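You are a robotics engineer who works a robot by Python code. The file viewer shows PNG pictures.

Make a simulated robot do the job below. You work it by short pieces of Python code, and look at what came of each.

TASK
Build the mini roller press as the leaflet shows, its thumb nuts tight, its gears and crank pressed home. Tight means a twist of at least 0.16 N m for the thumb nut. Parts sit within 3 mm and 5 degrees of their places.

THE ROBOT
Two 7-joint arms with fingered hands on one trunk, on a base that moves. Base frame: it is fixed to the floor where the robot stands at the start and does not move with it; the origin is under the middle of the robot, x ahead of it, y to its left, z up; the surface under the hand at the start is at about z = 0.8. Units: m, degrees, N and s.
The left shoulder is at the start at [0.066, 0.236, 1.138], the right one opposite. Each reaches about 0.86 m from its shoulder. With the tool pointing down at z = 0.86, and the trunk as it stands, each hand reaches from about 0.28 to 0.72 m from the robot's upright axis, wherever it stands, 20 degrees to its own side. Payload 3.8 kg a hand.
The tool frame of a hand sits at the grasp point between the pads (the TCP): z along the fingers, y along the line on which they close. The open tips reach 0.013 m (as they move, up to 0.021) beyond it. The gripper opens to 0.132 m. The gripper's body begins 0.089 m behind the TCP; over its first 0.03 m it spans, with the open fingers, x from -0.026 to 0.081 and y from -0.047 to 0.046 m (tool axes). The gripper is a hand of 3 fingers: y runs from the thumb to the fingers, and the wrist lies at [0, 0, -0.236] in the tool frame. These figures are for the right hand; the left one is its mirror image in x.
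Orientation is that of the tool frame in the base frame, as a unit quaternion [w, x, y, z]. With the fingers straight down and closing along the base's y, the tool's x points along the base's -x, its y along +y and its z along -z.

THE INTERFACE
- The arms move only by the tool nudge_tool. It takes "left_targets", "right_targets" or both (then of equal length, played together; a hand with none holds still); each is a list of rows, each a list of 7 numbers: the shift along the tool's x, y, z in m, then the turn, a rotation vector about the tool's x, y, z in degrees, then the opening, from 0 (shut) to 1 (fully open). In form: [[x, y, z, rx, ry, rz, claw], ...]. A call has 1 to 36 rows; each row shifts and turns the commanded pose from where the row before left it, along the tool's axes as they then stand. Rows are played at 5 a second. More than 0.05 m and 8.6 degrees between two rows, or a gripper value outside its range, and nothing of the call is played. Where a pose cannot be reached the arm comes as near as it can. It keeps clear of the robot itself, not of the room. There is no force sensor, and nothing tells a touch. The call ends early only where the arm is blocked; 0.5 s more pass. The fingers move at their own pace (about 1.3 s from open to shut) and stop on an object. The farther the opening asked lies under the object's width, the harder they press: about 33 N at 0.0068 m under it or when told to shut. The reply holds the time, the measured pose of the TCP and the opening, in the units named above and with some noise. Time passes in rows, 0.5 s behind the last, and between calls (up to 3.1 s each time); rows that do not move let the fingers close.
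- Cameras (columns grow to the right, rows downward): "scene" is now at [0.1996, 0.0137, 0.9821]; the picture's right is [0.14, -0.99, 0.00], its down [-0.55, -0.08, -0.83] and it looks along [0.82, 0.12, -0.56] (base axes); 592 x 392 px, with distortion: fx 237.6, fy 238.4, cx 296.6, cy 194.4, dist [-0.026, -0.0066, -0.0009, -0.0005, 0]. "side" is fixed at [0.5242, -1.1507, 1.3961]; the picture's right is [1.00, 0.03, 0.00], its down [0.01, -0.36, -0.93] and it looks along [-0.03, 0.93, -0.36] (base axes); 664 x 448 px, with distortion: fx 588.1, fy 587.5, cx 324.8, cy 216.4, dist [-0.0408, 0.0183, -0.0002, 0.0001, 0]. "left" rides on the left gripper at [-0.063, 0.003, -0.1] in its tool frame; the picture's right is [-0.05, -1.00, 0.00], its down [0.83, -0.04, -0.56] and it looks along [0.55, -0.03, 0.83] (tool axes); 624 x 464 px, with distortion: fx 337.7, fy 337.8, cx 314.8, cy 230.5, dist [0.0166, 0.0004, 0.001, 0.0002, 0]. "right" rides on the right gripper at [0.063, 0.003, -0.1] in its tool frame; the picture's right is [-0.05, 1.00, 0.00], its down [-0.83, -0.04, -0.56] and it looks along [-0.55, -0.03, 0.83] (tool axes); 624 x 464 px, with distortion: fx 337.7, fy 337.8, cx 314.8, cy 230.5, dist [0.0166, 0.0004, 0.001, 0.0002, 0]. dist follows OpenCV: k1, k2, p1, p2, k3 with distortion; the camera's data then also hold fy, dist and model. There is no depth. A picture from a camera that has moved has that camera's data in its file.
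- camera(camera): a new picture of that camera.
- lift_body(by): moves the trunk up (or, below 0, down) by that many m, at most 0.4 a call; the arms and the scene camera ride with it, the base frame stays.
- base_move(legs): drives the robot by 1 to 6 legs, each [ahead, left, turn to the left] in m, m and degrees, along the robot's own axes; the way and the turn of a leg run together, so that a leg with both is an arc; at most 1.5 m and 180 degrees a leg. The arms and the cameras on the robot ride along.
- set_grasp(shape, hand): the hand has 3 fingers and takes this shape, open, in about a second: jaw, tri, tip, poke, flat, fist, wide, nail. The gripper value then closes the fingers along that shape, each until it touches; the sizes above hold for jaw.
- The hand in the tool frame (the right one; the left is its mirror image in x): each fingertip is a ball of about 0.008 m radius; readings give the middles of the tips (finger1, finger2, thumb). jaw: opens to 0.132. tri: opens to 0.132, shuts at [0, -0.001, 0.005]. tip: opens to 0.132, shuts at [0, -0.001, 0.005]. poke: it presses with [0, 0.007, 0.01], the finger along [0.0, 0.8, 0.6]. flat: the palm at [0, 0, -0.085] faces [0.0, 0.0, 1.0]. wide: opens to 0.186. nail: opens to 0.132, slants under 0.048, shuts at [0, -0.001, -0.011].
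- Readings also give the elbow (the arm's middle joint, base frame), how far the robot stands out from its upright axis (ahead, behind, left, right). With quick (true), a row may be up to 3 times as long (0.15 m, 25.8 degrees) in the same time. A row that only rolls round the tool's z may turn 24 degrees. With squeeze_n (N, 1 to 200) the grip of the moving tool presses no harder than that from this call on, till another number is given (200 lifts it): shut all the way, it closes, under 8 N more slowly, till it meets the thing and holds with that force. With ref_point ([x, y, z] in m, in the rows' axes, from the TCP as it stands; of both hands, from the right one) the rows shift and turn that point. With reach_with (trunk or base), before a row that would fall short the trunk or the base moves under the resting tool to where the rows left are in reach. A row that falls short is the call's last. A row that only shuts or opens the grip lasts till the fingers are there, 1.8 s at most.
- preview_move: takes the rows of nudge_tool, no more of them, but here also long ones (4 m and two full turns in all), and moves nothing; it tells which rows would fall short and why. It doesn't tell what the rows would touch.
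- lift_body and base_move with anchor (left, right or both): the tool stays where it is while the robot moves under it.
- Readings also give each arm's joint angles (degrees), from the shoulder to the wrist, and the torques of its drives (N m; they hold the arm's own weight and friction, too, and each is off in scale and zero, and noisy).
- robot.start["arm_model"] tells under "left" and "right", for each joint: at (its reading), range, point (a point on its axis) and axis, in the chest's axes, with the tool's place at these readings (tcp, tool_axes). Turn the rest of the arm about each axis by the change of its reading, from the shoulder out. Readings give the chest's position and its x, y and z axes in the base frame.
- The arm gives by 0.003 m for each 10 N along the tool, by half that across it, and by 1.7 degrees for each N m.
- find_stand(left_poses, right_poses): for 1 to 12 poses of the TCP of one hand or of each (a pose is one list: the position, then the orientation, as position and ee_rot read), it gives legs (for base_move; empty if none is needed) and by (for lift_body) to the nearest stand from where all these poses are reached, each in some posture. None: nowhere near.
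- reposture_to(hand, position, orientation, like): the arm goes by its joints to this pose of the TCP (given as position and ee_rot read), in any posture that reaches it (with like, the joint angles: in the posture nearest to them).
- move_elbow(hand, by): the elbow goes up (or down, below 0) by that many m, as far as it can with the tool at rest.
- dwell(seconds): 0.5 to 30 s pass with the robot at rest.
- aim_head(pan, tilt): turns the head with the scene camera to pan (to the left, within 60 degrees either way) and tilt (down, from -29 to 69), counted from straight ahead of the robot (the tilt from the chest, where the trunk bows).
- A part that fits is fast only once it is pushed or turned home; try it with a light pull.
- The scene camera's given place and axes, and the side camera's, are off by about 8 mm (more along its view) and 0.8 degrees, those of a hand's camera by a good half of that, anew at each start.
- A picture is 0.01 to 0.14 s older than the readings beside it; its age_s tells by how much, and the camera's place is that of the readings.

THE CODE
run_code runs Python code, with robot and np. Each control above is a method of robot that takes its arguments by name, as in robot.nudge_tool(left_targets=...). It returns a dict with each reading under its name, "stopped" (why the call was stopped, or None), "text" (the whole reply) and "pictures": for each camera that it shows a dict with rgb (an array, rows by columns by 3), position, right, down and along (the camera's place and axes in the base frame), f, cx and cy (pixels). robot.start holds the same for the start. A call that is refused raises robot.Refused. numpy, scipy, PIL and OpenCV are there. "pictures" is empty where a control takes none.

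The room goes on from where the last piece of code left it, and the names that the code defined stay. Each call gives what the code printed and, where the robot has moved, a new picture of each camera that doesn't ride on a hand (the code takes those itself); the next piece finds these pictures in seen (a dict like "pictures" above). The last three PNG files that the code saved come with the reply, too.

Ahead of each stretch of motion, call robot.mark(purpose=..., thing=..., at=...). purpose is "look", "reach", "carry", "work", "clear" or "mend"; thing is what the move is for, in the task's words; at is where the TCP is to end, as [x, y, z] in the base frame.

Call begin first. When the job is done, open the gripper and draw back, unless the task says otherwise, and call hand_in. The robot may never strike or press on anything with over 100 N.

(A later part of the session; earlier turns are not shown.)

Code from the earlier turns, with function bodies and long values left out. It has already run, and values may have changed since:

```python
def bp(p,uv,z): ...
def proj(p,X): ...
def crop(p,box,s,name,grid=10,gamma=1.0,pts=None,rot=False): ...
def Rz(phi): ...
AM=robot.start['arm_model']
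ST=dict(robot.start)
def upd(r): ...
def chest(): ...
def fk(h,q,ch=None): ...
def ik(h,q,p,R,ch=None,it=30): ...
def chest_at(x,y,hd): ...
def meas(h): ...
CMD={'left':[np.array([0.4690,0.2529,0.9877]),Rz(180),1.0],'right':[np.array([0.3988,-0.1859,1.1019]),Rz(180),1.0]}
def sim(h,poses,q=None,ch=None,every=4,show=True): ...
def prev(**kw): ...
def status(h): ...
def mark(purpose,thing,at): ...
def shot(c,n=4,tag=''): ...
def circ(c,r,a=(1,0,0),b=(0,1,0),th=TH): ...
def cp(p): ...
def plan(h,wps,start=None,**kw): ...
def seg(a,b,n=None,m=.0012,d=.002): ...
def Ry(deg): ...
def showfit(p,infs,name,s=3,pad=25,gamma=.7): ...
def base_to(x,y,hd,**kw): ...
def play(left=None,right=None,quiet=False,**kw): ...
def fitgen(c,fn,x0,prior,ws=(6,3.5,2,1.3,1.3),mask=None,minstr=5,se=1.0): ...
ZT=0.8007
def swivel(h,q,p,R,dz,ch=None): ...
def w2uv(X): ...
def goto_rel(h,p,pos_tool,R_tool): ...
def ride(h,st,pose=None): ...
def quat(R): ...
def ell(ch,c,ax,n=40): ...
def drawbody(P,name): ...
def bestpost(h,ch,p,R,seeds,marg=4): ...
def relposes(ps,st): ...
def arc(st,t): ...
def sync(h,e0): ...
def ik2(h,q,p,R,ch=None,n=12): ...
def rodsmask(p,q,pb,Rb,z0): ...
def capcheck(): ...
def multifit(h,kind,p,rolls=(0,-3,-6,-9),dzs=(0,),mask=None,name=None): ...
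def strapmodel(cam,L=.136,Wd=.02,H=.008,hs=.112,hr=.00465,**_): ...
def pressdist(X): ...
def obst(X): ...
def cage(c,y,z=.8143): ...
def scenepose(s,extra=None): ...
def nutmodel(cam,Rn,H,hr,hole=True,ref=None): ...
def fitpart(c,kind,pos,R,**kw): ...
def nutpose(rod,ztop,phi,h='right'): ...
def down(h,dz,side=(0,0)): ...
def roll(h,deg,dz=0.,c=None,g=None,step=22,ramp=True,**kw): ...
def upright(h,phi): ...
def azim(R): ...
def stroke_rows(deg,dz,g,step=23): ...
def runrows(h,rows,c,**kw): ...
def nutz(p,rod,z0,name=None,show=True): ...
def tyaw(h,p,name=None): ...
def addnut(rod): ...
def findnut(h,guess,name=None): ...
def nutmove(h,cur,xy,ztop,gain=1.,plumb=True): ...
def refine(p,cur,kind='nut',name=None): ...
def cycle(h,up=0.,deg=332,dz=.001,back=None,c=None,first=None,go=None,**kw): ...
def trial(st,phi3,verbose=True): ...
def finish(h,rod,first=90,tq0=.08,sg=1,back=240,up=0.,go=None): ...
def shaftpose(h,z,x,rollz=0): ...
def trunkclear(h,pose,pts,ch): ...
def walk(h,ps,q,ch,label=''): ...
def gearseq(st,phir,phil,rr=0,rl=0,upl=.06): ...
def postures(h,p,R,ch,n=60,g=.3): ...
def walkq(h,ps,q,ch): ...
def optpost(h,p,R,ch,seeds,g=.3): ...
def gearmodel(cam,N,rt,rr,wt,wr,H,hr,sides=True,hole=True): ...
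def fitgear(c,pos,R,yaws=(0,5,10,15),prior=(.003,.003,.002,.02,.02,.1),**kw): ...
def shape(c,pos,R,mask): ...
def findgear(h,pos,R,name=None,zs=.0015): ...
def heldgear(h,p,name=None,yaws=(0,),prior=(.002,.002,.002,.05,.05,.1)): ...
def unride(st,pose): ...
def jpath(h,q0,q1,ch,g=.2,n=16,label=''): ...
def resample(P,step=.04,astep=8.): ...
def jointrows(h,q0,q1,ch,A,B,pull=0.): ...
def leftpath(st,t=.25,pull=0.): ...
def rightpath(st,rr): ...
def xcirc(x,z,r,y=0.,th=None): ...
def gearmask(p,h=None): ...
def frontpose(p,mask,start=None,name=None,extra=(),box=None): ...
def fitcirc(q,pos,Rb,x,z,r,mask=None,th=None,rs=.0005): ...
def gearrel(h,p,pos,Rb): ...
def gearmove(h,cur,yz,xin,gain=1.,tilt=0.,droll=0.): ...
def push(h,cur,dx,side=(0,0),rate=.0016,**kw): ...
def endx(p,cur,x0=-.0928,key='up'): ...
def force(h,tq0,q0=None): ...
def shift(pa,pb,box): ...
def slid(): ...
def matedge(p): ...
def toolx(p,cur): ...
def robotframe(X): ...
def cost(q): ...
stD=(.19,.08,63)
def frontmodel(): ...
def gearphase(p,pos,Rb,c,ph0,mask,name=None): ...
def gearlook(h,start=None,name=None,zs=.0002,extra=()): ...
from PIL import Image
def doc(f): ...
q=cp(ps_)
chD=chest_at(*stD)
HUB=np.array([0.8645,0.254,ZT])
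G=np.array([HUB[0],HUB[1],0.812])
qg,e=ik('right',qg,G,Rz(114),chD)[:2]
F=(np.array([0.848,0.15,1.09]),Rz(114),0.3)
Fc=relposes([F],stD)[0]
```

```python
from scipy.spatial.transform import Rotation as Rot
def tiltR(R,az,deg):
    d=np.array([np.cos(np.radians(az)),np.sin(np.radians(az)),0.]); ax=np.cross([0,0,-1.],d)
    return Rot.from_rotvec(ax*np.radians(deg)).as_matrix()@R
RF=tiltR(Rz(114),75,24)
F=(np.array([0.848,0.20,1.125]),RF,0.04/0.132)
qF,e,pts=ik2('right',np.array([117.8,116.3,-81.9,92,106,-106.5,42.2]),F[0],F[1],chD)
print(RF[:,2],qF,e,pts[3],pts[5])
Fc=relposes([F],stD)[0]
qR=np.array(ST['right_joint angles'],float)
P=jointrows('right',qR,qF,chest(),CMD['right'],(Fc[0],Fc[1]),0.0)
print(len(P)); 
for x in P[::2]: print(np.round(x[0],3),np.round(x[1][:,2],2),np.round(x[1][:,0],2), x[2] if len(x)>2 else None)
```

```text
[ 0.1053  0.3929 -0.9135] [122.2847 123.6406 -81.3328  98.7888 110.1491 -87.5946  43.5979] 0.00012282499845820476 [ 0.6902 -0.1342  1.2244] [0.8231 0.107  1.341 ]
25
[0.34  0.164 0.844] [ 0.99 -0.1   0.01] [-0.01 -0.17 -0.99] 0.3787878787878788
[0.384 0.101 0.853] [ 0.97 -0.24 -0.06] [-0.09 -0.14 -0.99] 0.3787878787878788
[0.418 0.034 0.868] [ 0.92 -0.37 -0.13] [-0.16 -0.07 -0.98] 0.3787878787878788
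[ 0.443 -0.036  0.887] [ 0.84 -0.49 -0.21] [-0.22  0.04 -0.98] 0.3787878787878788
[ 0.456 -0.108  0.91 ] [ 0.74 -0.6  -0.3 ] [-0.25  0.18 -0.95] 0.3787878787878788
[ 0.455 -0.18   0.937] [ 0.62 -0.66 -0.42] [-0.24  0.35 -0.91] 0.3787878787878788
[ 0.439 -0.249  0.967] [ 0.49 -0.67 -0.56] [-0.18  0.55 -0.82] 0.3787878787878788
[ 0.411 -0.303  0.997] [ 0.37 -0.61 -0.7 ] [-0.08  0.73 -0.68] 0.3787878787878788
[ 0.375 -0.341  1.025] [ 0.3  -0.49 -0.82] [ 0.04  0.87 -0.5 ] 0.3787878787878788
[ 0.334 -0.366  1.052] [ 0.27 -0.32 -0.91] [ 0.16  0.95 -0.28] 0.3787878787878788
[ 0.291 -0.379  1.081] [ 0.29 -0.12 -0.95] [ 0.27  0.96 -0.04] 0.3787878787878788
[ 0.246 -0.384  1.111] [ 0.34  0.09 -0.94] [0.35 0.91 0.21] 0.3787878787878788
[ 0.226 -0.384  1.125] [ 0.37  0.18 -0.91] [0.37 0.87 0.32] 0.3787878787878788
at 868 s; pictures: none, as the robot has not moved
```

```python
for pull in (0.6,0.85,1.0):
    P=jointrows('right',qR,qF,chest(),CMD['right'],(Fc[0],Fc[1]),pull)
    qe=walk('right',P,qR,chest(),'pull %.2f'%pull)
    print(np.round([x[0] for x in P[:4]],3).tolist())
P=jointrows('right',qR,qF,chest(),CMD['right'],(Fc[0],Fc[1]),0.85)
qe=sim('right',P,qR,chest(),show=False)[-1][0]
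qL=np.array(ST['left_joint angles'],float)
for t in np.linspace(0,1,11)[1:]:
    a=arc(stD,t)
    walk('right',[ride('right',a,(Fc[0],Fc[1],0.3))],qe,chest_at(*a),'R t=%.1f'%t)
for t in np.linspace(0,1,6)[1:]:
    a=arc(stD,t)
    walk('left',[ride('left',a)],qL,chest_at(*a),'L t=%.1f'%t)
```

```text
pull 0.60 trunk 157 margin [ 64.  22.  48.  37.  49.   0. 119.] right n 22 ikerr 0.0001 q end [105. 125. -68.  98. 115. -83.  42.] elbow [-0.139 -0.476  1.244] {'hand-rods': (23, 2), 'hand-press': (6, 1)}
[[0.334, 0.161, 0.848], [0.344, 0.125, 0.859], [0.352, 0.089, 0.871], [0.358, 0.053, 0.884]]
pull 0.85 trunk 92 margin [ 43.  16.  48.  32.  75.   0. 111.] right n 22 ikerr 0.0001 q end [ 127.   30.   85.   99.  -89. -115.  -60.] elbow [ 0.128 -0.139  1.256] {'hand-rods': (38, 1), 'hand-press': (13, 1)}
[[0.329, 0.161, 0.849], [0.329, 0.127, 0.864], [0.329, 0.094, 0.878], [0.328, 0.061, 0.893]]
pull 1.00 trunk 69 margin [ 43.  11.  48.  29.  75.   0. 110.] right n 22 ikerr 0.0002 q end [ 127.   30.   85.   99.  -89. -114.  -60.] elbow [ 0.128 -0.138  1.257] {'hand-press': (18, 1)}
[[0.325, 0.163, 0.85], [0.319, 0.133, 0.865], [0.314, 0.102, 0.881], [0.309, 0.073, 0.896]]
R t=0.1 trunk 239 margin [ 43.  53.  62.  45.  75.   0. 112.] right n 1 ikerr 0.0000 q end [ 127.   30.   85.   99.  -89. -115.  -60.] elbow [ 0.19  -0.116  1.256] {}
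R t=0.2 trunk 239 margin [ 43.  53.  62.  45.  75.   0. 112.] right n 1 ikerr 0.0000 q end [ 127.   30.   85.   99.  -89. -115.  -60.] elbow [ 0.249 -0.089  1.256] {}
R t=0.3 trunk 239 margin [ 43.  53.  62.  45.  75.   0. 112.] right n 1 ikerr 0.0000 q end [ 127.   30.   85.   99.  -89. -115.  -60.] elbow [ 0.306 -0.057  1.256] {}
R t=0.4 trunk 239 margin [ 43.  53.  62.  45.  75.   0. 112.] right n 1 ikerr 0.0000 q end [ 127.   30.   85.   99.  -89. -115.  -60.] elbow [ 0.359 -0.02   1.256] {}
R t=0.5 trunk 239 margin [ 43.  53.  62.  45.  75.   0. 112.] right n 1 ikerr 0.0000 q end [ 127.   30.   85.   99.  -89. -115.  -60.] elbow [0.41  0.022 1.256] {}
R t=0.6 trunk 239 margin [ 43.  53.  62.  45.  75.   0. 112.] right n 1 ikerr 0.0000 q end [ 127.   30.   85.   99.  -89. -115.  -60.] elbow [0.456 0.068 1.256] {}
R t=0.7 trunk 239 margin [ 43.  53.  62.  45.  75.   0. 112.] right n 1 ikerr 0.0000 q end [ 127.   30.   85.   99.  -89. -115.  -60.] elbow [0.499 0.117 1.256] {}
R t=0.8 trunk 239 margin [ 43.  53.  62.  45.  75.   0. 112.] right n 1 ikerr 0.0000 q end [ 127.   30.   85.   99.  -89. -115.  -60.] elbow [0.537 0.17  1.256] {'hand-leaflet': (39, 0)}
R t=0.9 trunk 239 margin [ 43.  53.  62.  45.  75.   0. 112.] right n 1 ikerr 0.0000 q end [ 127.   30.   85.   99.  -89. -115.  -60.] elbow [0.57  0.227 1.256] {}
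R t=1.0 trunk 239 margin [ 43.  53.  62.  45.  75.   0. 112.] right n 1 ikerr 0.0000 q end [ 127.   30.   85.   99.  -89. -115.  -60.] elbow [0.598 0.285 1.256] {'hand-backwall': (33, 0)}
L t=0.2 trunk 167 margin [ 67.  63.  91.  68. 114.  79. 127.] left n 1 ikerr 0.0001 q end [  1.  40. -56.  76. -50. -36.  45.] elbow [-0.393  0.399  0.867] {}
L t=0.4 trunk 167 margin [ 67.  63.  91.  68. 114.  79. 127.] left n 1 ikerr 0.0001 q end [  1.  40. -56.  76. -50. -36.  45.] elbow [-0.357  0.351  0.867] {}
L t=0.6 trunk 167 margin [ 67.  63.  91.  68. 114.  79. 127.] left n 1 ikerr 0.0001 q end [  1.  40. -56.  76. -50. -36.  45.] elbow [-0.313  0.31   0.867] {}
L t=0.8 trunk 167 margin [ 67.  63.  91.  68. 114.  79. 127.] left n 1 ikerr 0.0001 q end [  1.  40. -56.  76. -50. -36.  45.] elbow [-0.263  0.277  0.867] {}
L t=1.0 trunk 167 margin [ 67.  63.  91.  68. 114.  79. 127.] left n 1 ikerr 0.0001 q end [  1.  40. -56.  76. -50. -36.  45.] elbow [-0.208  0.254  0.867] {}
at 868 s; pictures: none, as the robot has not moved
```

```python
def bez(h,q0,qm,q1,ch,A,B,n=60):
    t=np.linspace(0,1,n); Q=[(1-s)**2*q0+2*s*(1-s)*qm+s*s*q1 for s in t]
    Fs=[fk(h,q_,ch)[:2] for q_ in Q]
    d0=A[0]-Fs[0][0]; d1=B[0]-Fs[-1][0]
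    r0=Rot.from_matrix(A[1]@Fs[0][1].T).as_rotvec(); r1=Rot.from_matrix(B[1]@Fs[-1][1].T).as_rotvec()
    g0=A[2]; g1=B[2]
    P=[(p+(1-s)*d0+s*d1,Rot.from_rotvec((1-s)*r0+s*r1).as_matrix()@R,g0+(g1-g0)*s) for s,(p,R) in zip(t,Fs)]
    return resample(P)
for d4,d6 in ((0,0),(20,0),(30,20),(40,30)):
    qm=(qR+qF)/2+np.array([0,0,0,d4,0,d6,0.])
    P=bez('right',qR,qm,qF,chest(),CMD['right'],Fc)
    qe=walk('right',P,qR,chest(),'d4 %d d6 %d'%(d4,d6))
    print(np.round([x[0] for x in P[::3]],3).tolist(), np.round([x[2] for x in P[::3]],3))
```

```text
d4 0 d6 0 trunk 156 margin [ 80.  16.  47.  47.  36.  10. 131.] right n 25 ikerr 0.0002 q end [ 70. 131. -47.  97. 128. -72.  35.] elbow [-0.155 -0.452  1.296] {'hand-rods': (-6, 2), 'hand-press': (-10, 4)}
[[0.34, 0.164, 0.844], [0.402, 0.068, 0.86], [0.443, -0.036, 0.887], [0.457, -0.144, 0.924], [0.439, -0.249, 0.967], [0.393, -0.324, 1.011], [0.334, -0.366, 1.052], [0.269, -0.382, 1.096], [0.226, -0.384, 1.125]] [0.379 0.379 0.379 0.379 0.379 0.379 0.379 0.379 0.379]
d4 20 d6 0 trunk 157 margin [ 81.  16.  47.  46.  36.  10. 131.] right n 24 ikerr 0.0002 q end [ 71. 131. -48.  97. 128. -73.  35.] elbow [-0.155 -0.454  1.294] {'hand-rods': (0, 2), 'hand-press': (-9, 4)}
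[[0.339, 0.163, 0.843], [0.395, 0.064, 0.858], [0.425, -0.043, 0.887], [0.426, -0.15, 0.929], [0.394, -0.246, 0.977], [0.345, -0.311, 1.022], [0.292, -0.351, 1.065], [0.24, -0.377, 1.111]] [0.379 0.379 0.379 0.379 0.379 0.379 0.379 0.379]
d4 30 d6 20 trunk 160 margin [ 81.  17.  48.  43.  39.  16. 131.] right n 22 ikerr 0.0000 q end [ 76. 130. -50.  97. 125. -75.  37.] elbow [-0.153 -0.459  1.285] {'hand-rods': (-2, 2), 'hand-press': (-9, 3)}
[[0.34, 0.164, 0.841], [0.398, 0.062, 0.85], [0.421, -0.047, 0.886], [0.41, -0.151, 0.939], [0.374, -0.239, 0.995], [0.324, -0.306, 1.047], [0.265, -0.357, 1.096], [0.226, -0.384, 1.125]] [0.379 0.379 0.379 0.379 0.379 0.379 0.379 0.379]
d4 40 d6 30 trunk 161 margin [ 81.  18.  48.  38.  40.  17. 131.] right n 22 ikerr 0.0000 q end [ 80. 129. -52.  98. 124. -76.  38.] elbow [-0.151 -0.462  1.279] {'hand-rods': (1, 2), 'hand-press': (-8, 2)}
[[0.34, 0.166, 0.839], [0.388, 0.069, 0.844], [0.4, -0.035, 0.886], [0.388, -0.132, 0.943], [0.359, -0.218, 0.999], [0.317, -0.29, 1.051], [0.264, -0.351, 1.098], [0.226, -0.384, 1.125]] [0.379 0.379 0.379 0.379 0.379 0.379 0.379 0.379]
at 868 s; pictures: none, as the robot has not moved
```

```python
def bez(h,q0,qm,q1,ch,A,B,off=None,n=80):
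    t=np.linspace(0,1,n); Q=[(1-s)**2*q0+2*s*(1-s)*qm+s*s*q1 for s in t]
    Fs=[fk(h,q_,ch)[:2] for q_ in Q]
    d0=A[0]-Fs[0][0]; d1=B[0]-Fs[-1][0]
    r0=Rot.from_matrix(A[1]@Fs[0][1].T).as_rotvec(); r1=Rot.from_matrix(B[1]@Fs[-1][1].T).as_rotvec()
    P=[(p+(1-s)*d0+s*d1+(off(s) if off else 0),Rot.from_rotvec((1-s)*r0+s*r1).as_matrix()@R,A[2]) for s,(p,R) in zip(t,Fs)]
    return resample(P)
for d4,d6,bx in ((30,30,0.07),(40,40,0.06),(30,40,0.08)):
    qm=(qR+qF)/2+np.array([0,0,0,d4,0,d6,0.])
    off=lambda s: np.array([-bx,0,0.01])*(s/0.25)*np.exp(1-s/0.25)*(1-s)/0.75
    P=bez('right',qR,qm,qF,chest(),CMD['right'],Fc,off)
    qe=walk('right',P,qR,chest(),'d4 %d d6 %d'%(d4,d6))
    print(np.round([x[0] for x in P[::2]],3).tolist())
```

```text
d4 30 d6 30 trunk 162 margin [ 81.  16.  48.  37.  37.  10. 131.] right n 22 ikerr 0.0002 q end [ 72. 131. -48.  97. 127. -73.  35.] elbow [-0.155 -0.455  1.292] {'hand-press': (34, 0)}
[[0.317, 0.163, 0.843], [0.319, 0.091, 0.85], [0.346, 0.023, 0.868], [0.369, -0.044, 0.894], [0.381, -0.111, 0.928], [0.379, -0.173, 0.965], [0.365, -0.228, 1.001], [0.34, -0.277, 1.036], [0.308, -0.319, 1.068], [0.268, -0.355, 1.098], [0.232, -0.38, 1.121]]
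d4 40 d6 40 trunk 161 margin [ 81.  17.  48.  34.  39.  13. 131.] right n 22 ikerr 0.0001 q end [ 76. 130. -50.  97. 125. -75.  37.] elbow [-0.153 -0.458  1.286] {'hand-press': (36, 0)}
[[0.319, 0.168, 0.841], [0.314, 0.117, 0.841], [0.335, 0.054, 0.857], [0.355, -0.013, 0.887], [0.366, -0.078, 0.924], [0.366, -0.141, 0.964], [0.355, -0.2, 1.002], [0.335, -0.254, 1.037], [0.305, -0.304, 1.069], [0.268, -0.348, 1.099], [0.232, -0.379, 1.122]]
d4 30 d6 40 trunk 161 margin [ 81.  17.  48.  36.  37.  10. 131.] right n 22 ikerr 0.0001 q end [ 73. 130. -49.  97. 127. -74.  36.] elbow [-0.154 -0.456  1.29 ] {'hand-press': (37, 0)}
[[0.314, 0.166, 0.842], [0.308, 0.104, 0.845], [0.336, 0.037, 0.862], [0.363, -0.028, 0.89], [0.379, -0.092, 0.925], [0.382, -0.154, 0.965], [0.371, -0.212, 1.003], [0.349, -0.264, 1.038], [0.316, -0.311, 1.071], [0.273, -0.352, 1.1], [0.233, -0.38, 1.122]]
at 868 s; pictures: none, as the robot has not moved
```

```python
qm=(qR+qF)/2+np.array([0,0,0,40,0,40,0.])
off=lambda s: np.array([-0.06,0,0.01])*(s/0.25)*np.exp(1-s/0.25)*(1-s)/0.75
P=bez('right',qR,qm,qF,chest(),CMD['right'],Fc,off)
P=[(p,R,CMD['right'][2] if i<8 else 0.04/0.132) for i,(p,R,g) in enumerate(P)]
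print(prev(right=P))
```

```text
every row is in reach
{'stopped': None, 'text': 'every row is in reach\nright fingertips at the last pose, as now bent (base frame): [[0.26, -0.383, 1.128], [0.252, -0.404, 1.119], [0.198, -0.364, 1.108]]', 'every row is in reach': '', 'right fingertips at the last pose, as now bent (base frame)': [[0.26, -0.383, 1.128], [0.252, -0.404, 1.119], [0.198, -0.364, 1.108]], 'pictures': {}}
at 868 s; pictures: scene, side
```

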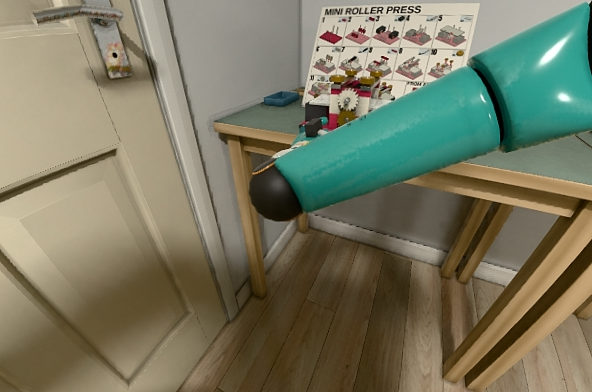

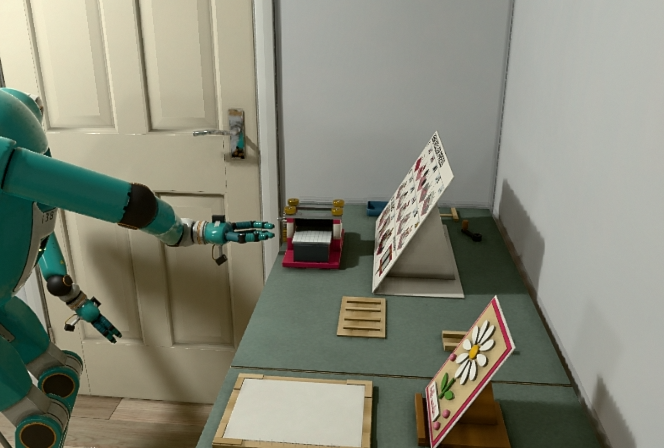

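```python
mark('reach','crank',[0.8645,0.254,0.812])
P_out=P
r=play(right=P)
qR2=np.array(ST['right_joint angles'],float); qL=np.array(ST['left_joint angles'],float)
status('left')
for t in np.linspace(0,1,11)[4:]:
    a=arc(stD,t)
    walk('right',[ride('right',a)],qR2,chest_at(*a),'R t=%.1f'%t)
for t in (0.5,1):
    a=arc(stD,t)
    walk('left',[ride('left',a)],qL,chest_at(*a),'L t=%.1f'%t)
print(ST['robot x, y, heading'], {k:v for k,v in ST.items() if 'stands' in k or 'chest' in k})
```

```text
right t 872.9 pos [ 0.2247 -0.3801  1.1206] err mm [-1.1  3.6 -4.4] rot err [ 0.16 -0.24  0.09] w 0.041 q [78.7, 129.7, -52.4, 99.1, 124.5, -74.1, 37.4] elb [-0.1531, -0.4612, 1.28] tq [3.78, 9.37, 4.95, -3.71, -0.22, 0.35, 0.09]
left t 872.9 pos [-0.2042  0.4062  0.3971] err mm [ 3.6 -0.1 -2.9] rot err [-0.01 -0.51  0.28] w 0.0322 q [1.3, 38.9, -55.9, 74.9, -51.4, -35.4, 45.8] elb [-0.4171, 0.447, 0.864] tq [-3.08, 7.63, 1.0, 2.53, -0.26, -0.29, -0.25]
R t=0.4 trunk 300 margin [ 91.  18.  96.  46.  40.  39. 135.] right n 1 ikerr 0.0002 q end [ 79. 129. -51.  98. 124. -76.  37.] elbow [ 0.205 -0.418  1.281] {}
R t=0.5 trunk 300 margin [ 91.  18.  96.  46.  40.  39. 135.] right n 1 ikerr 0.0002 q end [ 79. 129. -51.  98. 124. -76.  37.] elbow [ 0.29  -0.388  1.281] {}
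R t=0.6 trunk 300 margin [ 91.  18.  96.  46.  40.  39. 135.] right n 1 ikerr 0.0002 q end [ 79. 129. -51.  98. 124. -76.  37.] elbow [ 0.372 -0.351  1.281] {}
R t=0.7 trunk 300 margin [ 91.  18.  96.  46.  40.  39. 135.] right n 1 ikerr 0.0002 q end [ 79. 129. -51.  98. 124. -76.  37.] elbow [ 0.451 -0.307  1.281] {}
R t=0.8 trunk 300 margin [ 91.  18.  96.  46.  40.  39. 135.] right n 1 ikerr 0.0002 q end [ 79. 129. -51.  98. 124. -76.  37.] elbow [ 0.526 -0.256  1.281] {'hand-leaflet': (39, 0)}
R t=0.9 trunk 300 margin [ 91.  18.  96.  46.  40.  39. 135.] right n 1 ikerr 0.0002 q end [ 79. 129. -51.  98. 124. -76.  37.] elbow [ 0.596 -0.2    1.281] {}
R t=1.0 trunk 300 margin [ 91.  18.  96.  46.  40.  39. 135.] right n 1 ikerr 0.0002 q end [ 79. 129. -51.  98. 124. -76.  37.] elbow [ 0.661 -0.137  1.281] {'hand-backwall': (33, 0)}
L t=0.5 trunk 167 margin [ 67.  63.  91.  68. 114.  79. 127.] left n 1 ikerr 0.0001 q end [  1.  40. -56.  76. -50. -36.  45.] elbow [-0.336  0.33   0.867] {}
L t=1.0 trunk 167 margin [ 67.  63.  91.  68. 114.  79. 127.] left n 1 ikerr 0.0001 q end [  1.  40. -56.  76. -50. -36.  45.] elbow [-0.208  0.254  0.867] {}
[-0.2935, 0.0378, 13.6] {'stands out': [0.452, 0.28, 0.504, 0.61], 'chest position': [-0.2722, 0.0461, 1.1287], 'chest axes': [[0.9143, 0.2193, -0.3406], [-0.2332, 0.9724, 0.0], [0.3312, 0.0794, 0.9402]]}
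at 873 s; pictures: scene, side
```

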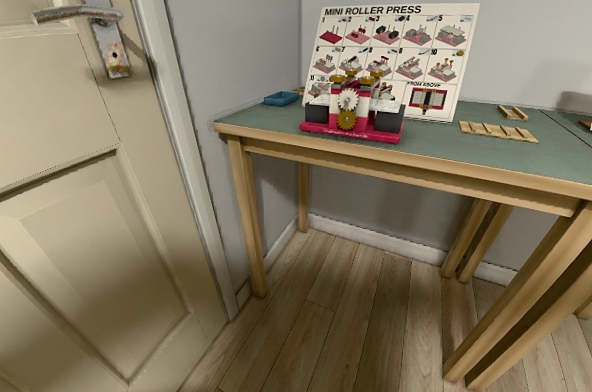

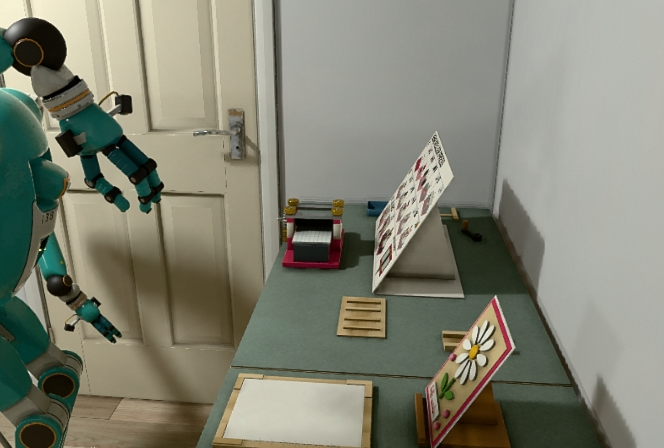

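```python
PSC0=shot('scene',6)
base_to(*stD)
print(meas('right'),CMD['right'][0], ST['robot x, y, heading'])
p=shot('right',4)
Image.fromarray(np.clip(p['rgb'],0,255).astype(np.uint8)).resize((1248,928),Image.LANCZOS).save('a.png')
print(proj(cp(p),np.array([HUB+[0,0,0.014]])))
```

```text
base [0.1847, 0.0786, 62.5] [0.452, 0.28, 0.504, 0.61] chest [0.197, 0.0963, 1.1285]
left t 876.0 pos [-0.0323  0.3826  0.3985] err mm [ 4.4 -2.8 -1.5] rot err [ 0.63 -0.33  0.49] w 0.0322 q [1.3, 38.9, -55.9, 75.0, -51.4, -35.5, 45.8] elb [-0.2051, 0.2492, 0.8652] tq [-3.48, 6.69, 1.01, 2.21, -0.44, -0.19, -0.15]
right t 876.0 pos [0.8428 0.1918 1.1213] err mm [-0.9 -1.1 -3.7] rot err [ 0.23 -0.15  0.37] w 0.041 q [78.7, 129.7, -52.3, 99.1, 124.4, -74.3, 37.4] elb [0.6579, -0.1481, 1.2818] tq [4.19, 10.01, 4.0, -2.75, -0.1, 0.51, 0.09]
(array([0.8428, 0.1918, 1.1213]), array([[-0.423 ,  0.8996,  0.1085],
       [ 0.8483,  0.3511,  0.3962],
       [ 0.3184,  0.2596, -0.9117]])) [0.8437 0.1929 1.125 ] [0.1847, 0.0786, 62.5]
[[284.247 123.551]]
at 876 s; pictures: scene, side, a.png
```

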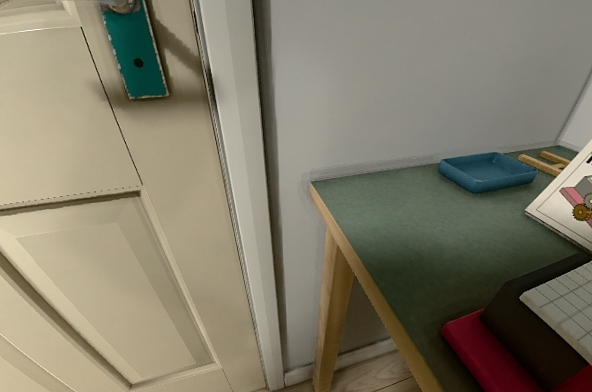

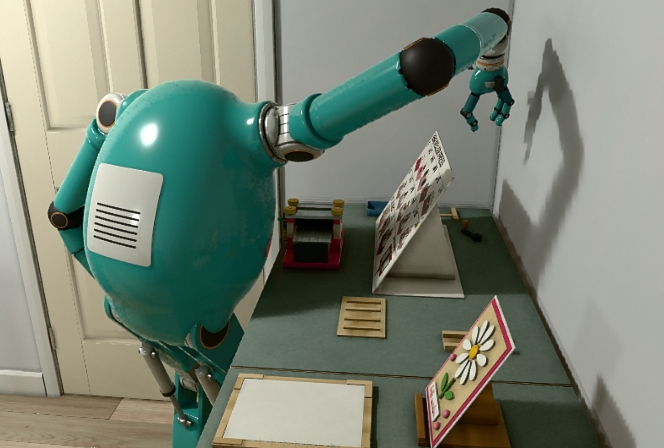

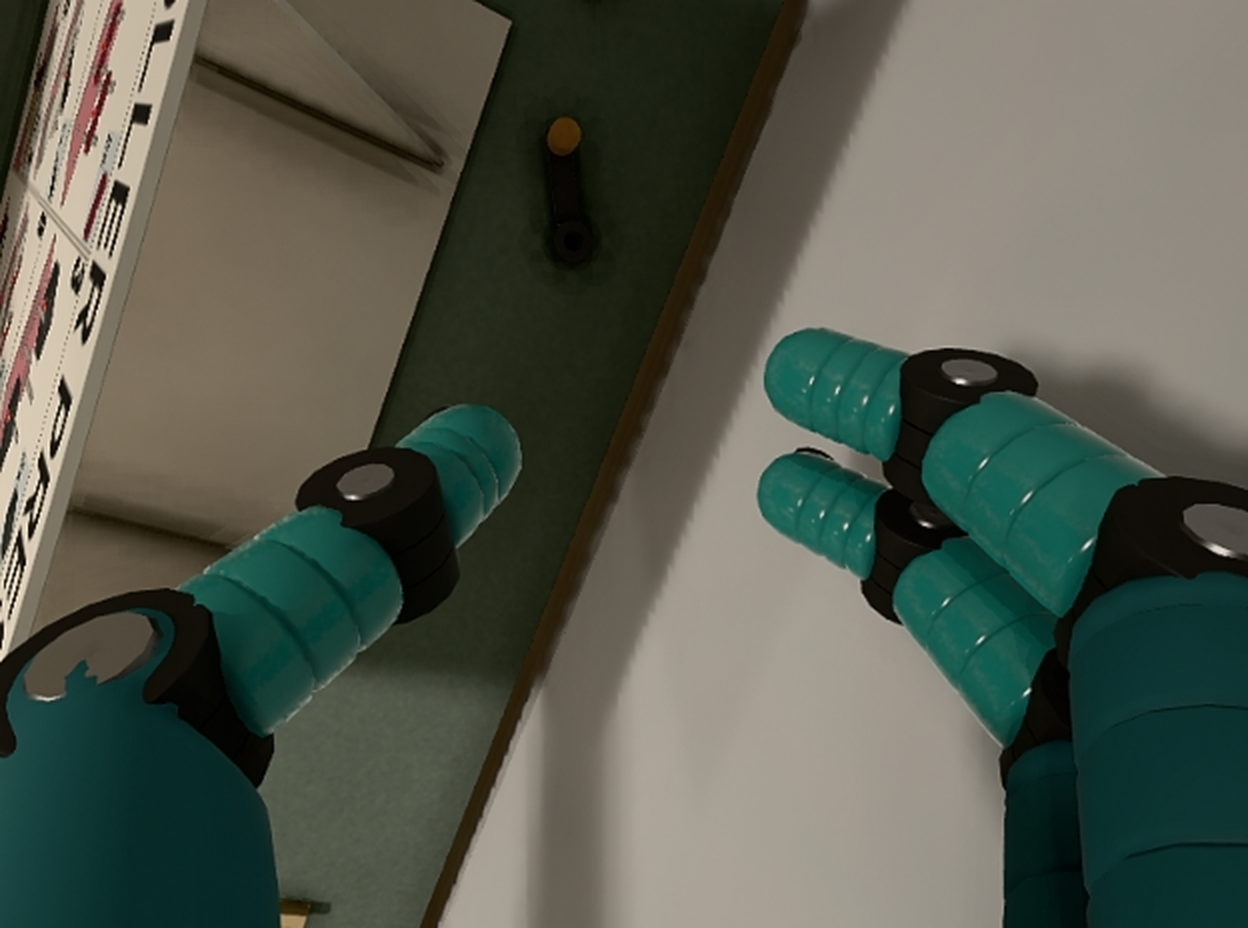

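```python
p=shot('right',12); PCR0=p; q=cp(p)
crop(p,(255,50,315,140),11,'a.png',gamma=0.45,grid=5)
for uv,z in (((286.2,120.3),0.014),((282,66.6),0.033),((282,66.6),0.03)):
    print(uv,np.round(bp(q,uv,ZT+z),4))
# table back edge
for uv in ((391,0),(340,117),(265,317),(210,462)):
    print(uv,np.round(bp(q,uv,ZT),4))
crop(p,(300,60,400,200),7,'b.png',gamma=0.6,grid=10)
```

```text
(286.2, 120.3) [0.8656 0.2582 0.8147]
(282, 66.6) [0.8425 0.3065 0.8337]
(282, 66.6) [0.8428 0.3072 0.8307]
(391, 0) [0.9459 0.4315 0.8007]
(340, 117) [0.9304 0.2863 0.8007]
(265, 317) [0.9163 0.0057 0.8007]
(210, 462) [ 0.9038 -0.2292  0.8007]
at 876 s; pictures: a.png, b.png
```

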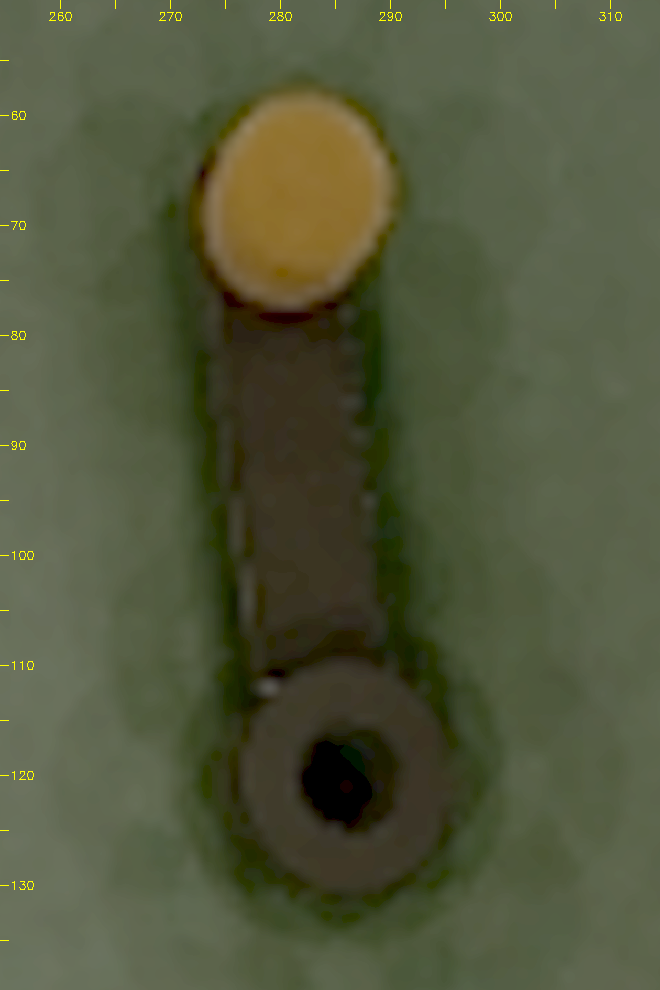

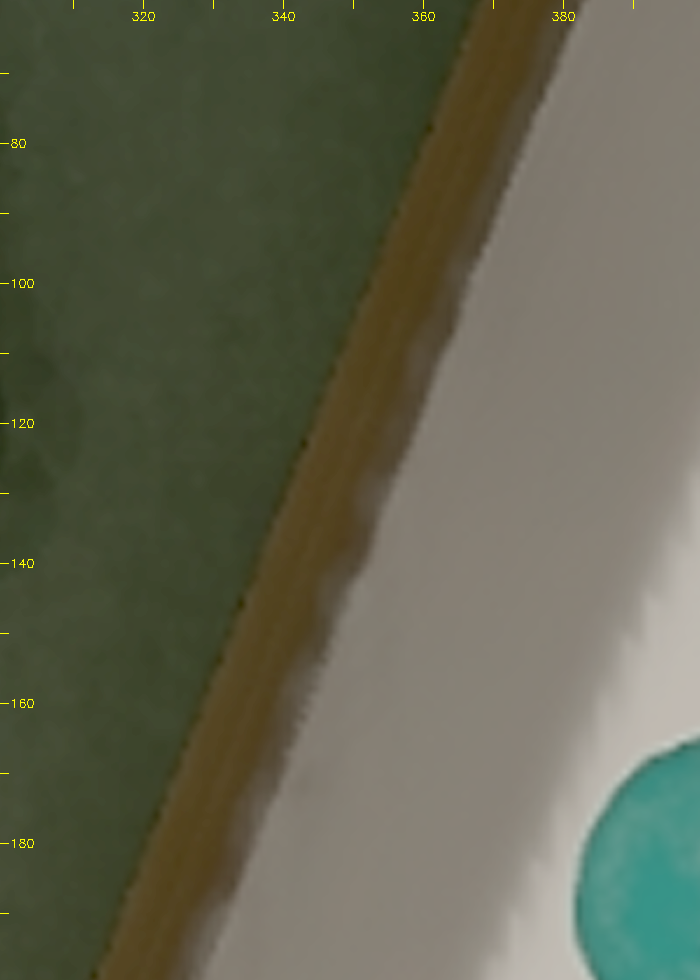

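```python
HUB=np.array([0.8656,0.258,ZT]); PH=115.6
err=meas('right')[0]-CMD['right'][0]; print(err)
qR=np.array(ST['right_joint angles'],float)
P=plan('right',[(np.array([0.853,0.25,0.98]),Rz(PH),0.038),(np.array([0.862,0.2575,0.855]),Rz(PH),0.038)],step=0.035)
qe=walk('right',P,qR,chest(),'down')
P2=[(np.array([HUB[0],HUB[1],0.815]),Rz(PH),0.038/0.132)]
walk('right',P2,qe,chest(),'grasp')
print(prev(right=P)['text'])
```

```text
[-0.0009 -0.0011 -0.0037]
down trunk 302 margin [ 93.  20.  95.  46.  42.  22. 124.] right n 11 ikerr 0.0001 q end [ 63.  92. -52.  86.  96. -79.  48.] elbow [ 0.749 -0.014  1.146] {'hand-leaflet': (35, 3), 'hand-prop': (44, 10), 'hand-backwall': (19, 10), 'arm-leaflet': (15, 10), 'arm-backwall': (39, 10)}
grasp trunk 306 margin [110.  58.  94.  61.  70.  40. 125.] right n 1 ikerr 0.0000 q end [ 60.  89. -53.  83.  94. -75.  47.] elbow [ 0.75  -0.007  1.128] {'hand-prop': (37, 0), 'hand-backwall': (16, 0), 'hand-lplate': (43, 0), 'arm-leaflet': (-3, 0), 'arm-backwall': (35, 0)}
every row is in reach
every row is in reach
right fingertips at the last pose, as now bent (base frame): [[0.883, 0.281, 0.846], [0.893, 0.26, 0.846], [0.837, 0.246, 0.847]]
at 876 s; pictures: scene, side
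```

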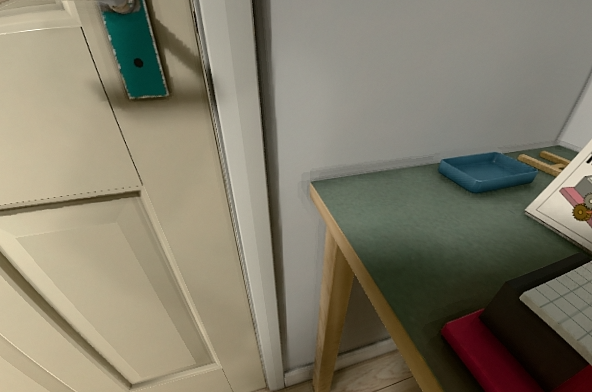

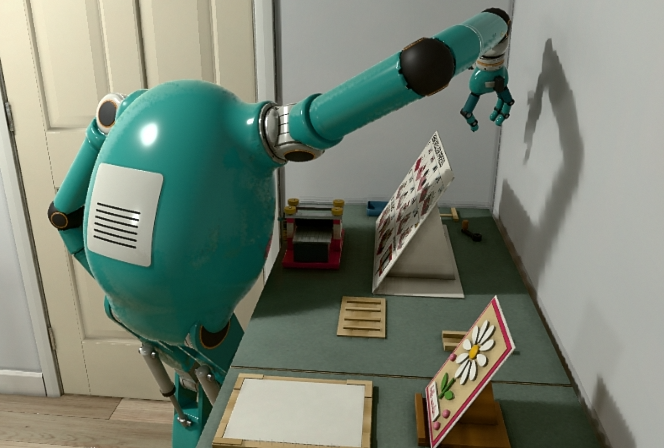

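```python
P=plan('right',[(np.array([0.853,0.25,0.99]),Rz(PH),0.038),(np.array([0.861,0.2575,0.885]),Rz(PH),0.038)],step=0.035)
qe=walk('right',P,qR,chest(),'down')
play(right=P)
qR=np.array(ST['right_joint angles'],float)
for dz in (0.04,0.06):
    s=swivel('right',qR,CMD['right'][0],CMD['right'][1],dz)
    qs=s[0] if isinstance(s,tuple) else s
    print(dz,np.round(qs))
    walk('right',plan('right',[(np.array([HUB[0],HUB[1],0.815]),Rz(PH),0.038)],step=0.01),qs,chest(),'grasp')
p=shot('right',8); PCR1=p
Image.fromarray((255*(np.clip(p['rgb'],0,255)/255)**0.6).astype(np.uint8)).resize((1248,928),Image.LANCZOS).save('a.png')
```

```text
down trunk 302 margin [ 93.  20.  97.  46.  42.  21. 124.] right n 10 ikerr 0.0001 q end [ 64.  94. -50.  86.  97. -82.  48.] elbow [ 0.748 -0.017  1.157] {'hand-leaflet': (36, 3), 'hand-backwall': (20, 9), 'arm-leaflet': (25, 9), 'arm-backwall': (40, 9)}
right t 878.5 pos [0.8622 0.2581 0.8805] err mm [ 1.2  0.6 -4.5] rot err [0.12 0.19 0.29] w 0.0369 q [66.1, 94.5, -52.1, 86.4, 97.7, -81.5, 47.1] elb [0.752, -0.0113, 1.1555] tq [8.71, 15.11, 5.24, -0.38, -0.22, -0.07, 0.04]
0.04 [ 97.  98. -91.  88. 105. -73.  46.]
grasp trunk 312 margin [ 73.  49.  53.  56.  59.  42. 126.] right n 10 ikerr 0.0001 q end [ 90.  93. -94.  84. 105. -64.  45.] elbow [0.749 0.013 1.176] {'hand-prop': (37, 9), 'hand-backwall': (16, 9), 'hand-lplate': (43, 9), 'arm-leaflet': (29, 9), 'arm-backwall': (35, 9)}
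0.06 [ 115.   97. -114.   87.  109.  -69.   45.]
grasp trunk 313 margin [ 55.  50.  31.  57.  53.  47. 128.] right n 10 ikerr 0.0001 q end [ 107.   92. -116.   84.  111.  -58.   43.] elbow [0.745 0.028 1.199] {'hand-prop': (37, 9), 'hand-backwall': (16, 9), 'hand-lplate': (43, 9), 'arm-leaflet': (34, 9), 'arm-backwall': (35, 9)}
at 878 s; pictures: scene, side, a.png
```

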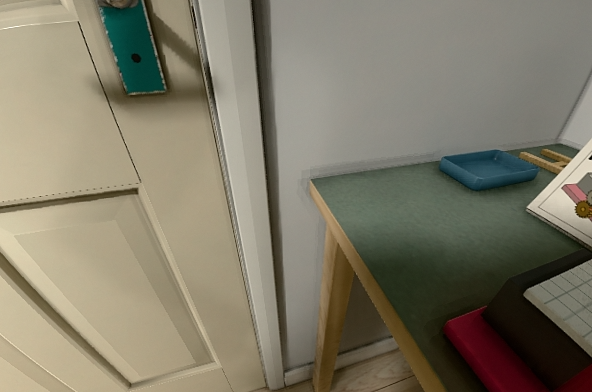

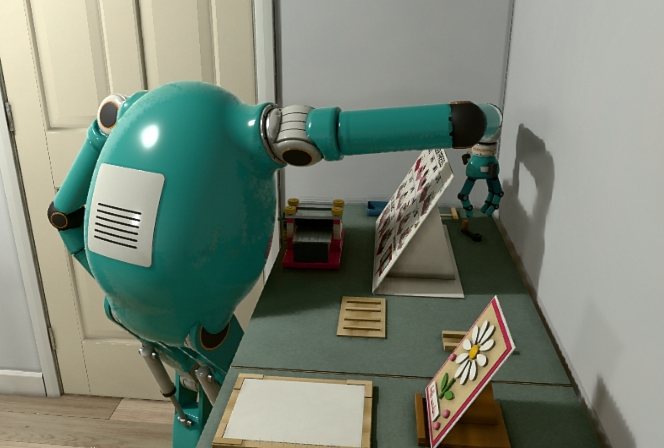

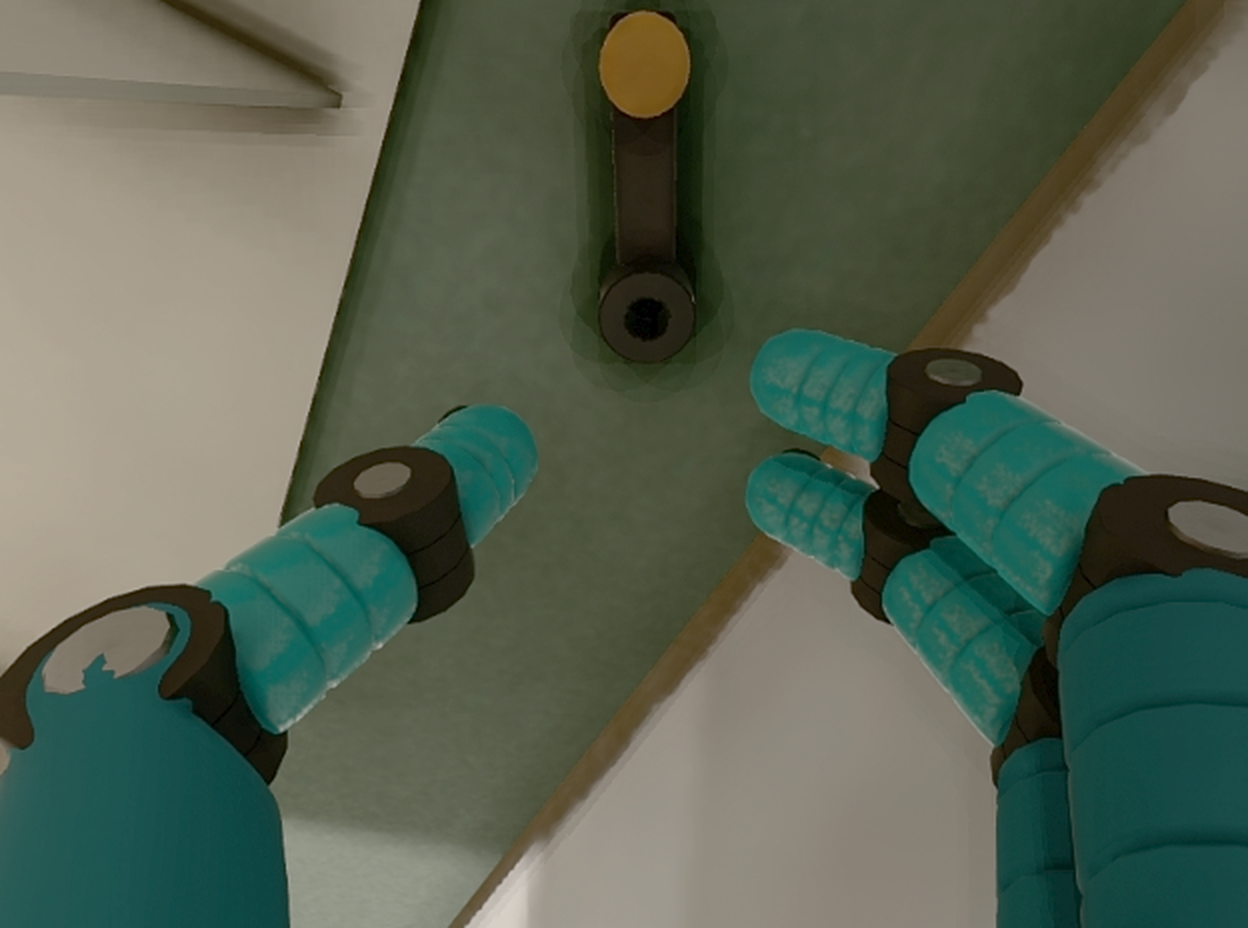

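```python
p=shot('right',16); PCR1=p; q=cp(p)
crop(p,(285,110,360,190),12,'a.png',gamma=0.4,grid=5)
crop(p,(285,0,360,80),12,'b.png',gamma=0.45,grid=5)
print(q['position'])
```

```text
[0.8368 0.3139 0.9703]
at 878 s; pictures: a.png, b.png
```

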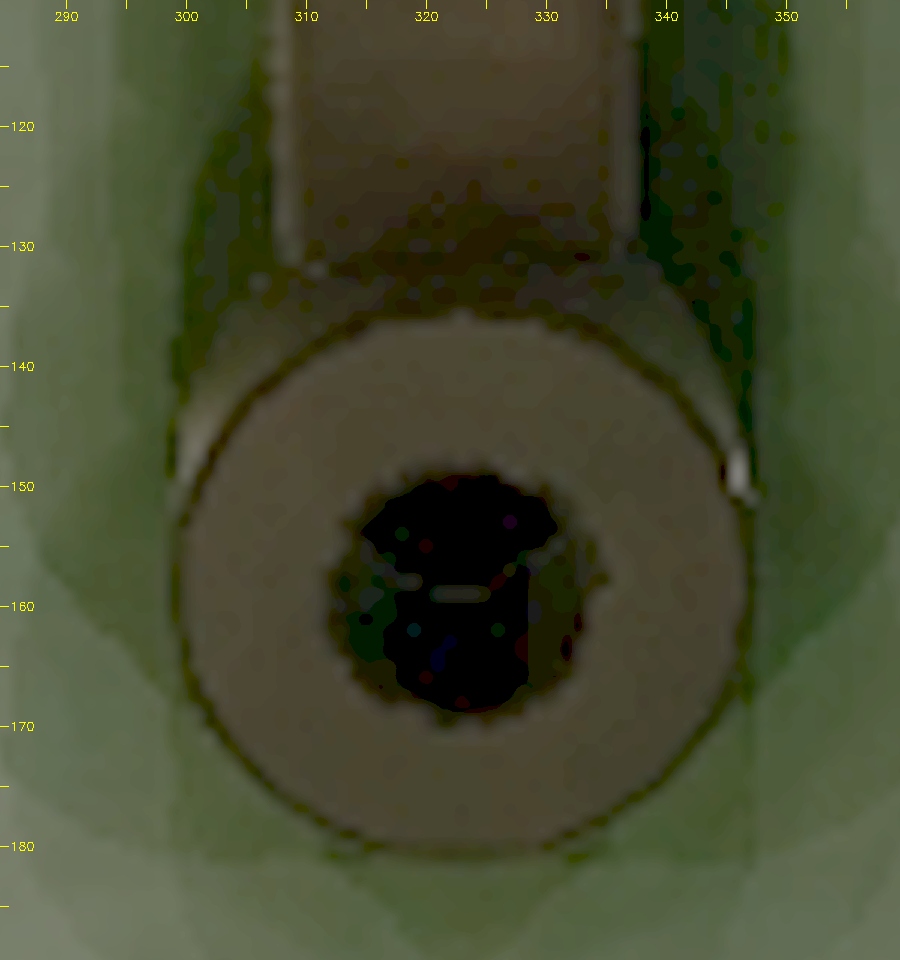

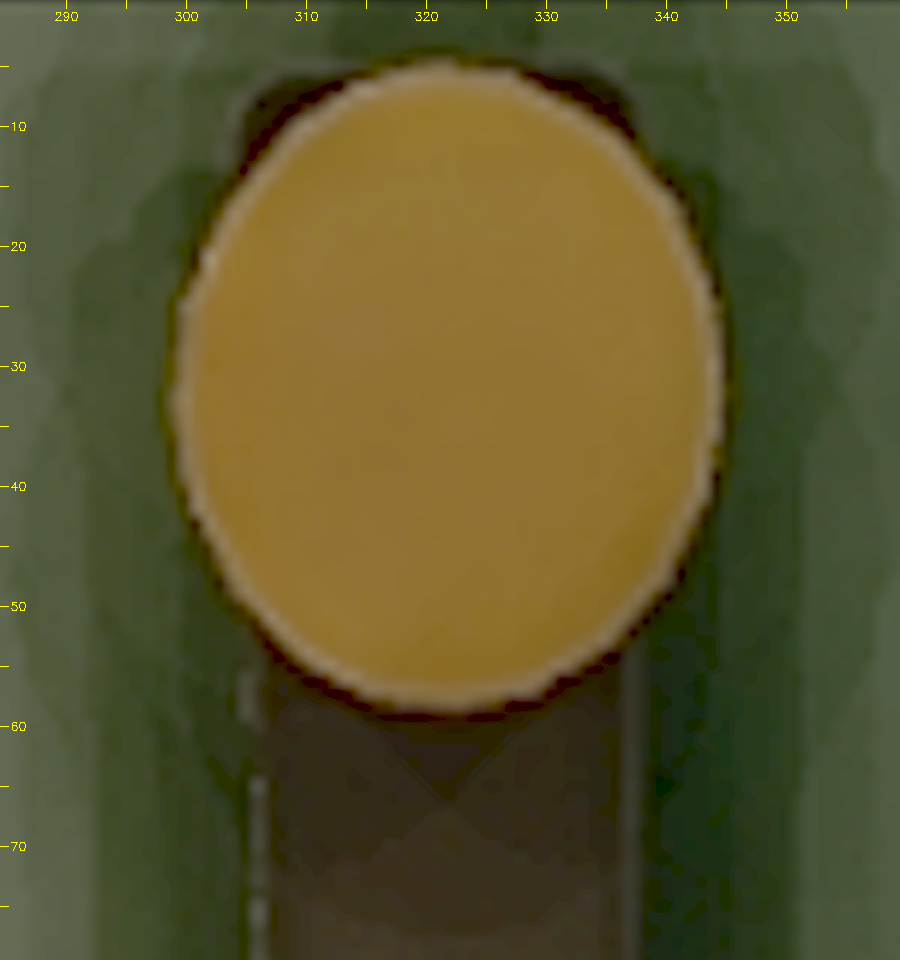

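```python
def boost(c,g=0.5):
    c=dict(c); c['rgb']=255*(np.clip(c['rgb'],0,255)/255.)**g; return c
CK=dict(rh=0.0115,rb=0.0053,hh=0.014,za=-0.0075,w=0.007,L=0.053,rk=0.008,zk=0.018)
def crankmodel(k=None,knob=True):
    k={**CK,**(k or {})}
    th=np.radians(np.arange(0,360,6))
    parts=[circ((0,0,0),k['rh'],th=th),circ((0,0,0),k['rb'],th=th[::2])]
    for s in (-1,1): parts.append(seg((0.013,s*k['w'],k['za']),(0.041,s*k['w'],k['za']),n=14))
    if knob: parts.append(circ((k['L'],0,k['zk']),k['rk'],th=th[::2]))
    return np.vstack([a[0] for a in parts]),np.vstack([a[1] for a in parts])
X,T=crankmodel(); print(X.shape,T.shape)
def fitcrank_table(p,x0,name=None,free=True,mask=None):
    q=boost(cp(p))
    keys=['rh','rb','w','L','rk']
    def fn(x):
        X,T=crankmodel(dict(zip(keys,x[3:]))) ; R=Ry(np.degrees(x[2]))
        return X@R.T+np.array([x[0],x[1],ZT+CK['hh']]),T@R.T
    x,inf=fitgen(q,fn,np.r_[x0,[CK[k] for k in keys]],np.r_[0.004,0.004,0.05,[0.001 if free else 1e-5]*5],ws=(6,3.5,2,1.3,1.3),mask=mask,minstr=3)
    print('hub',np.round(x[:2],4),'az %.1f'%np.degrees(x[2]),dict(zip(keys,np.round(x[3:]*1000,2))),'inl %.2f n %d'%(inf['inl'],inf['n']))
    if name: showfit(p,[inf],name,s=5,pad=20,gamma=0.5)
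    return x,inf
print(np.round(bp(q,(323,158.5),ZT+0.014),4),np.round(bp(q,(321.7,31.5),ZT+0.032),4))
h_=bp(q,(323,158.5),ZT+0.014)
x,inf=fitcrank_table(p,[h_[0],h_[1],np.radians(PH)],'a.png')
x0_,inf0=fitcrank_table(PCR0,[0.8656,0.258,np.radians(PH)])
```

```text
(148, 3) (148, 3)
[0.865  0.2579 0.8147] [0.8423 0.307  0.8327]
hub [0.8653 0.2574] az 114.8 {'rh': np.float64(11.72), 'rb': np.float64(5.35), 'w': np.float64(7.19), 'L': np.float64(54.25), 'rk': np.float64(8.0)} inl 0.89 n 148
hub [0.8653 0.2588] az 115.3 {'rh': np.float64(11.0), 'rb': np.float64(4.8), 'w': np.float64(7.62), 'L': np.float64(52.74), 'rk': np.float64(8.51)} inl 0.74 n 148
at 878 s; pictures: a.png
```

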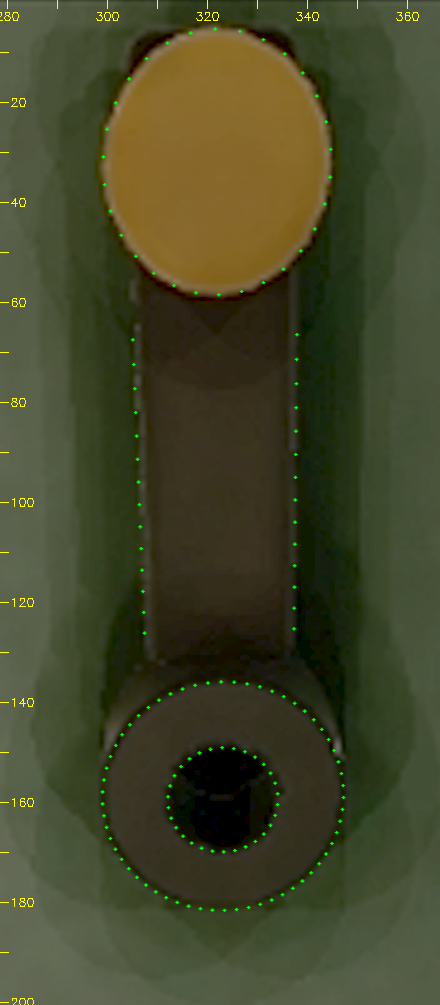

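```python
CK.update(rh=0.0117,rb=0.00535,w=0.0072,L=0.0542)
HUB=np.array([x[0],x[1],ZT]); AZ=np.degrees(x[2]); PHG=AZ-12
r=upd(robot.move_elbow(hand='right',by=0.045)); status('right')
p=shot('right',6)
x,inf=fitcrank_table(p,[HUB[0],HUB[1],np.radians(AZ)],free=False)
HUB=np.array([x[0],x[1],ZT])
Rg=Rz(PHG); pg=HUB+[0,0,0.0155]-Rg@np.array([0,0.0023,0])
c=goto_rel('right',p,pg+[0,0,0.006],Rg); print(c, pg)
qR=np.array(ST['right_joint angles'],float)
P=plan('right',[(c[0]+[0,0,0.02],c[1],0.036),(c[0],c[1],0.036)],step=0.015)
walk('right',P,qR,chest(),'down')
```

```text
right t 880.1 pos [0.8622 0.2577 0.8802] err mm [ 1.2  0.2 -4.8] rot err [0.12 0.19 0.29] w 0.0389 q [92.3, 96.1, -88.0, 86.4, 104.4, -72.7, 45.5] elb [0.7454, -0.0043, 1.1972] tq [9.28, 9.17, 5.05, -1.05, -0.25, -0.07, 0.11]
hub [0.865  0.2574] az 114.7 {'rh': np.float64(11.7), 'rb': np.float64(5.35), 'w': np.float64(7.2), 'L': np.float64(54.2), 'rk': np.float64(8.0)} inl 0.90 n 148
(array([0.8616, 0.2563, 0.8274]), array([[-0.2152,  0.9766, -0.0005],
       [ 0.9766,  0.2152, -0.0015],
       [-0.0014, -0.0008, -1.    ]])) [0.8628 0.2569 0.8162]
down trunk 311 margin [ 78.  51.  56.  57.  60.  43. 113.] right n 6 ikerr 0.0002 q end [ 88.  93. -91.  86. 104. -65.  59.] elbow [0.749 0.006 1.182] {'hand-prop': (32, 5), 'hand-backwall': (18, 4), 'hand-lplate': (43, 5), 'arm-leaflet': (34, 5), 'arm-backwall': (39, 5)}
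at 880 s; pictures: scene, side
```

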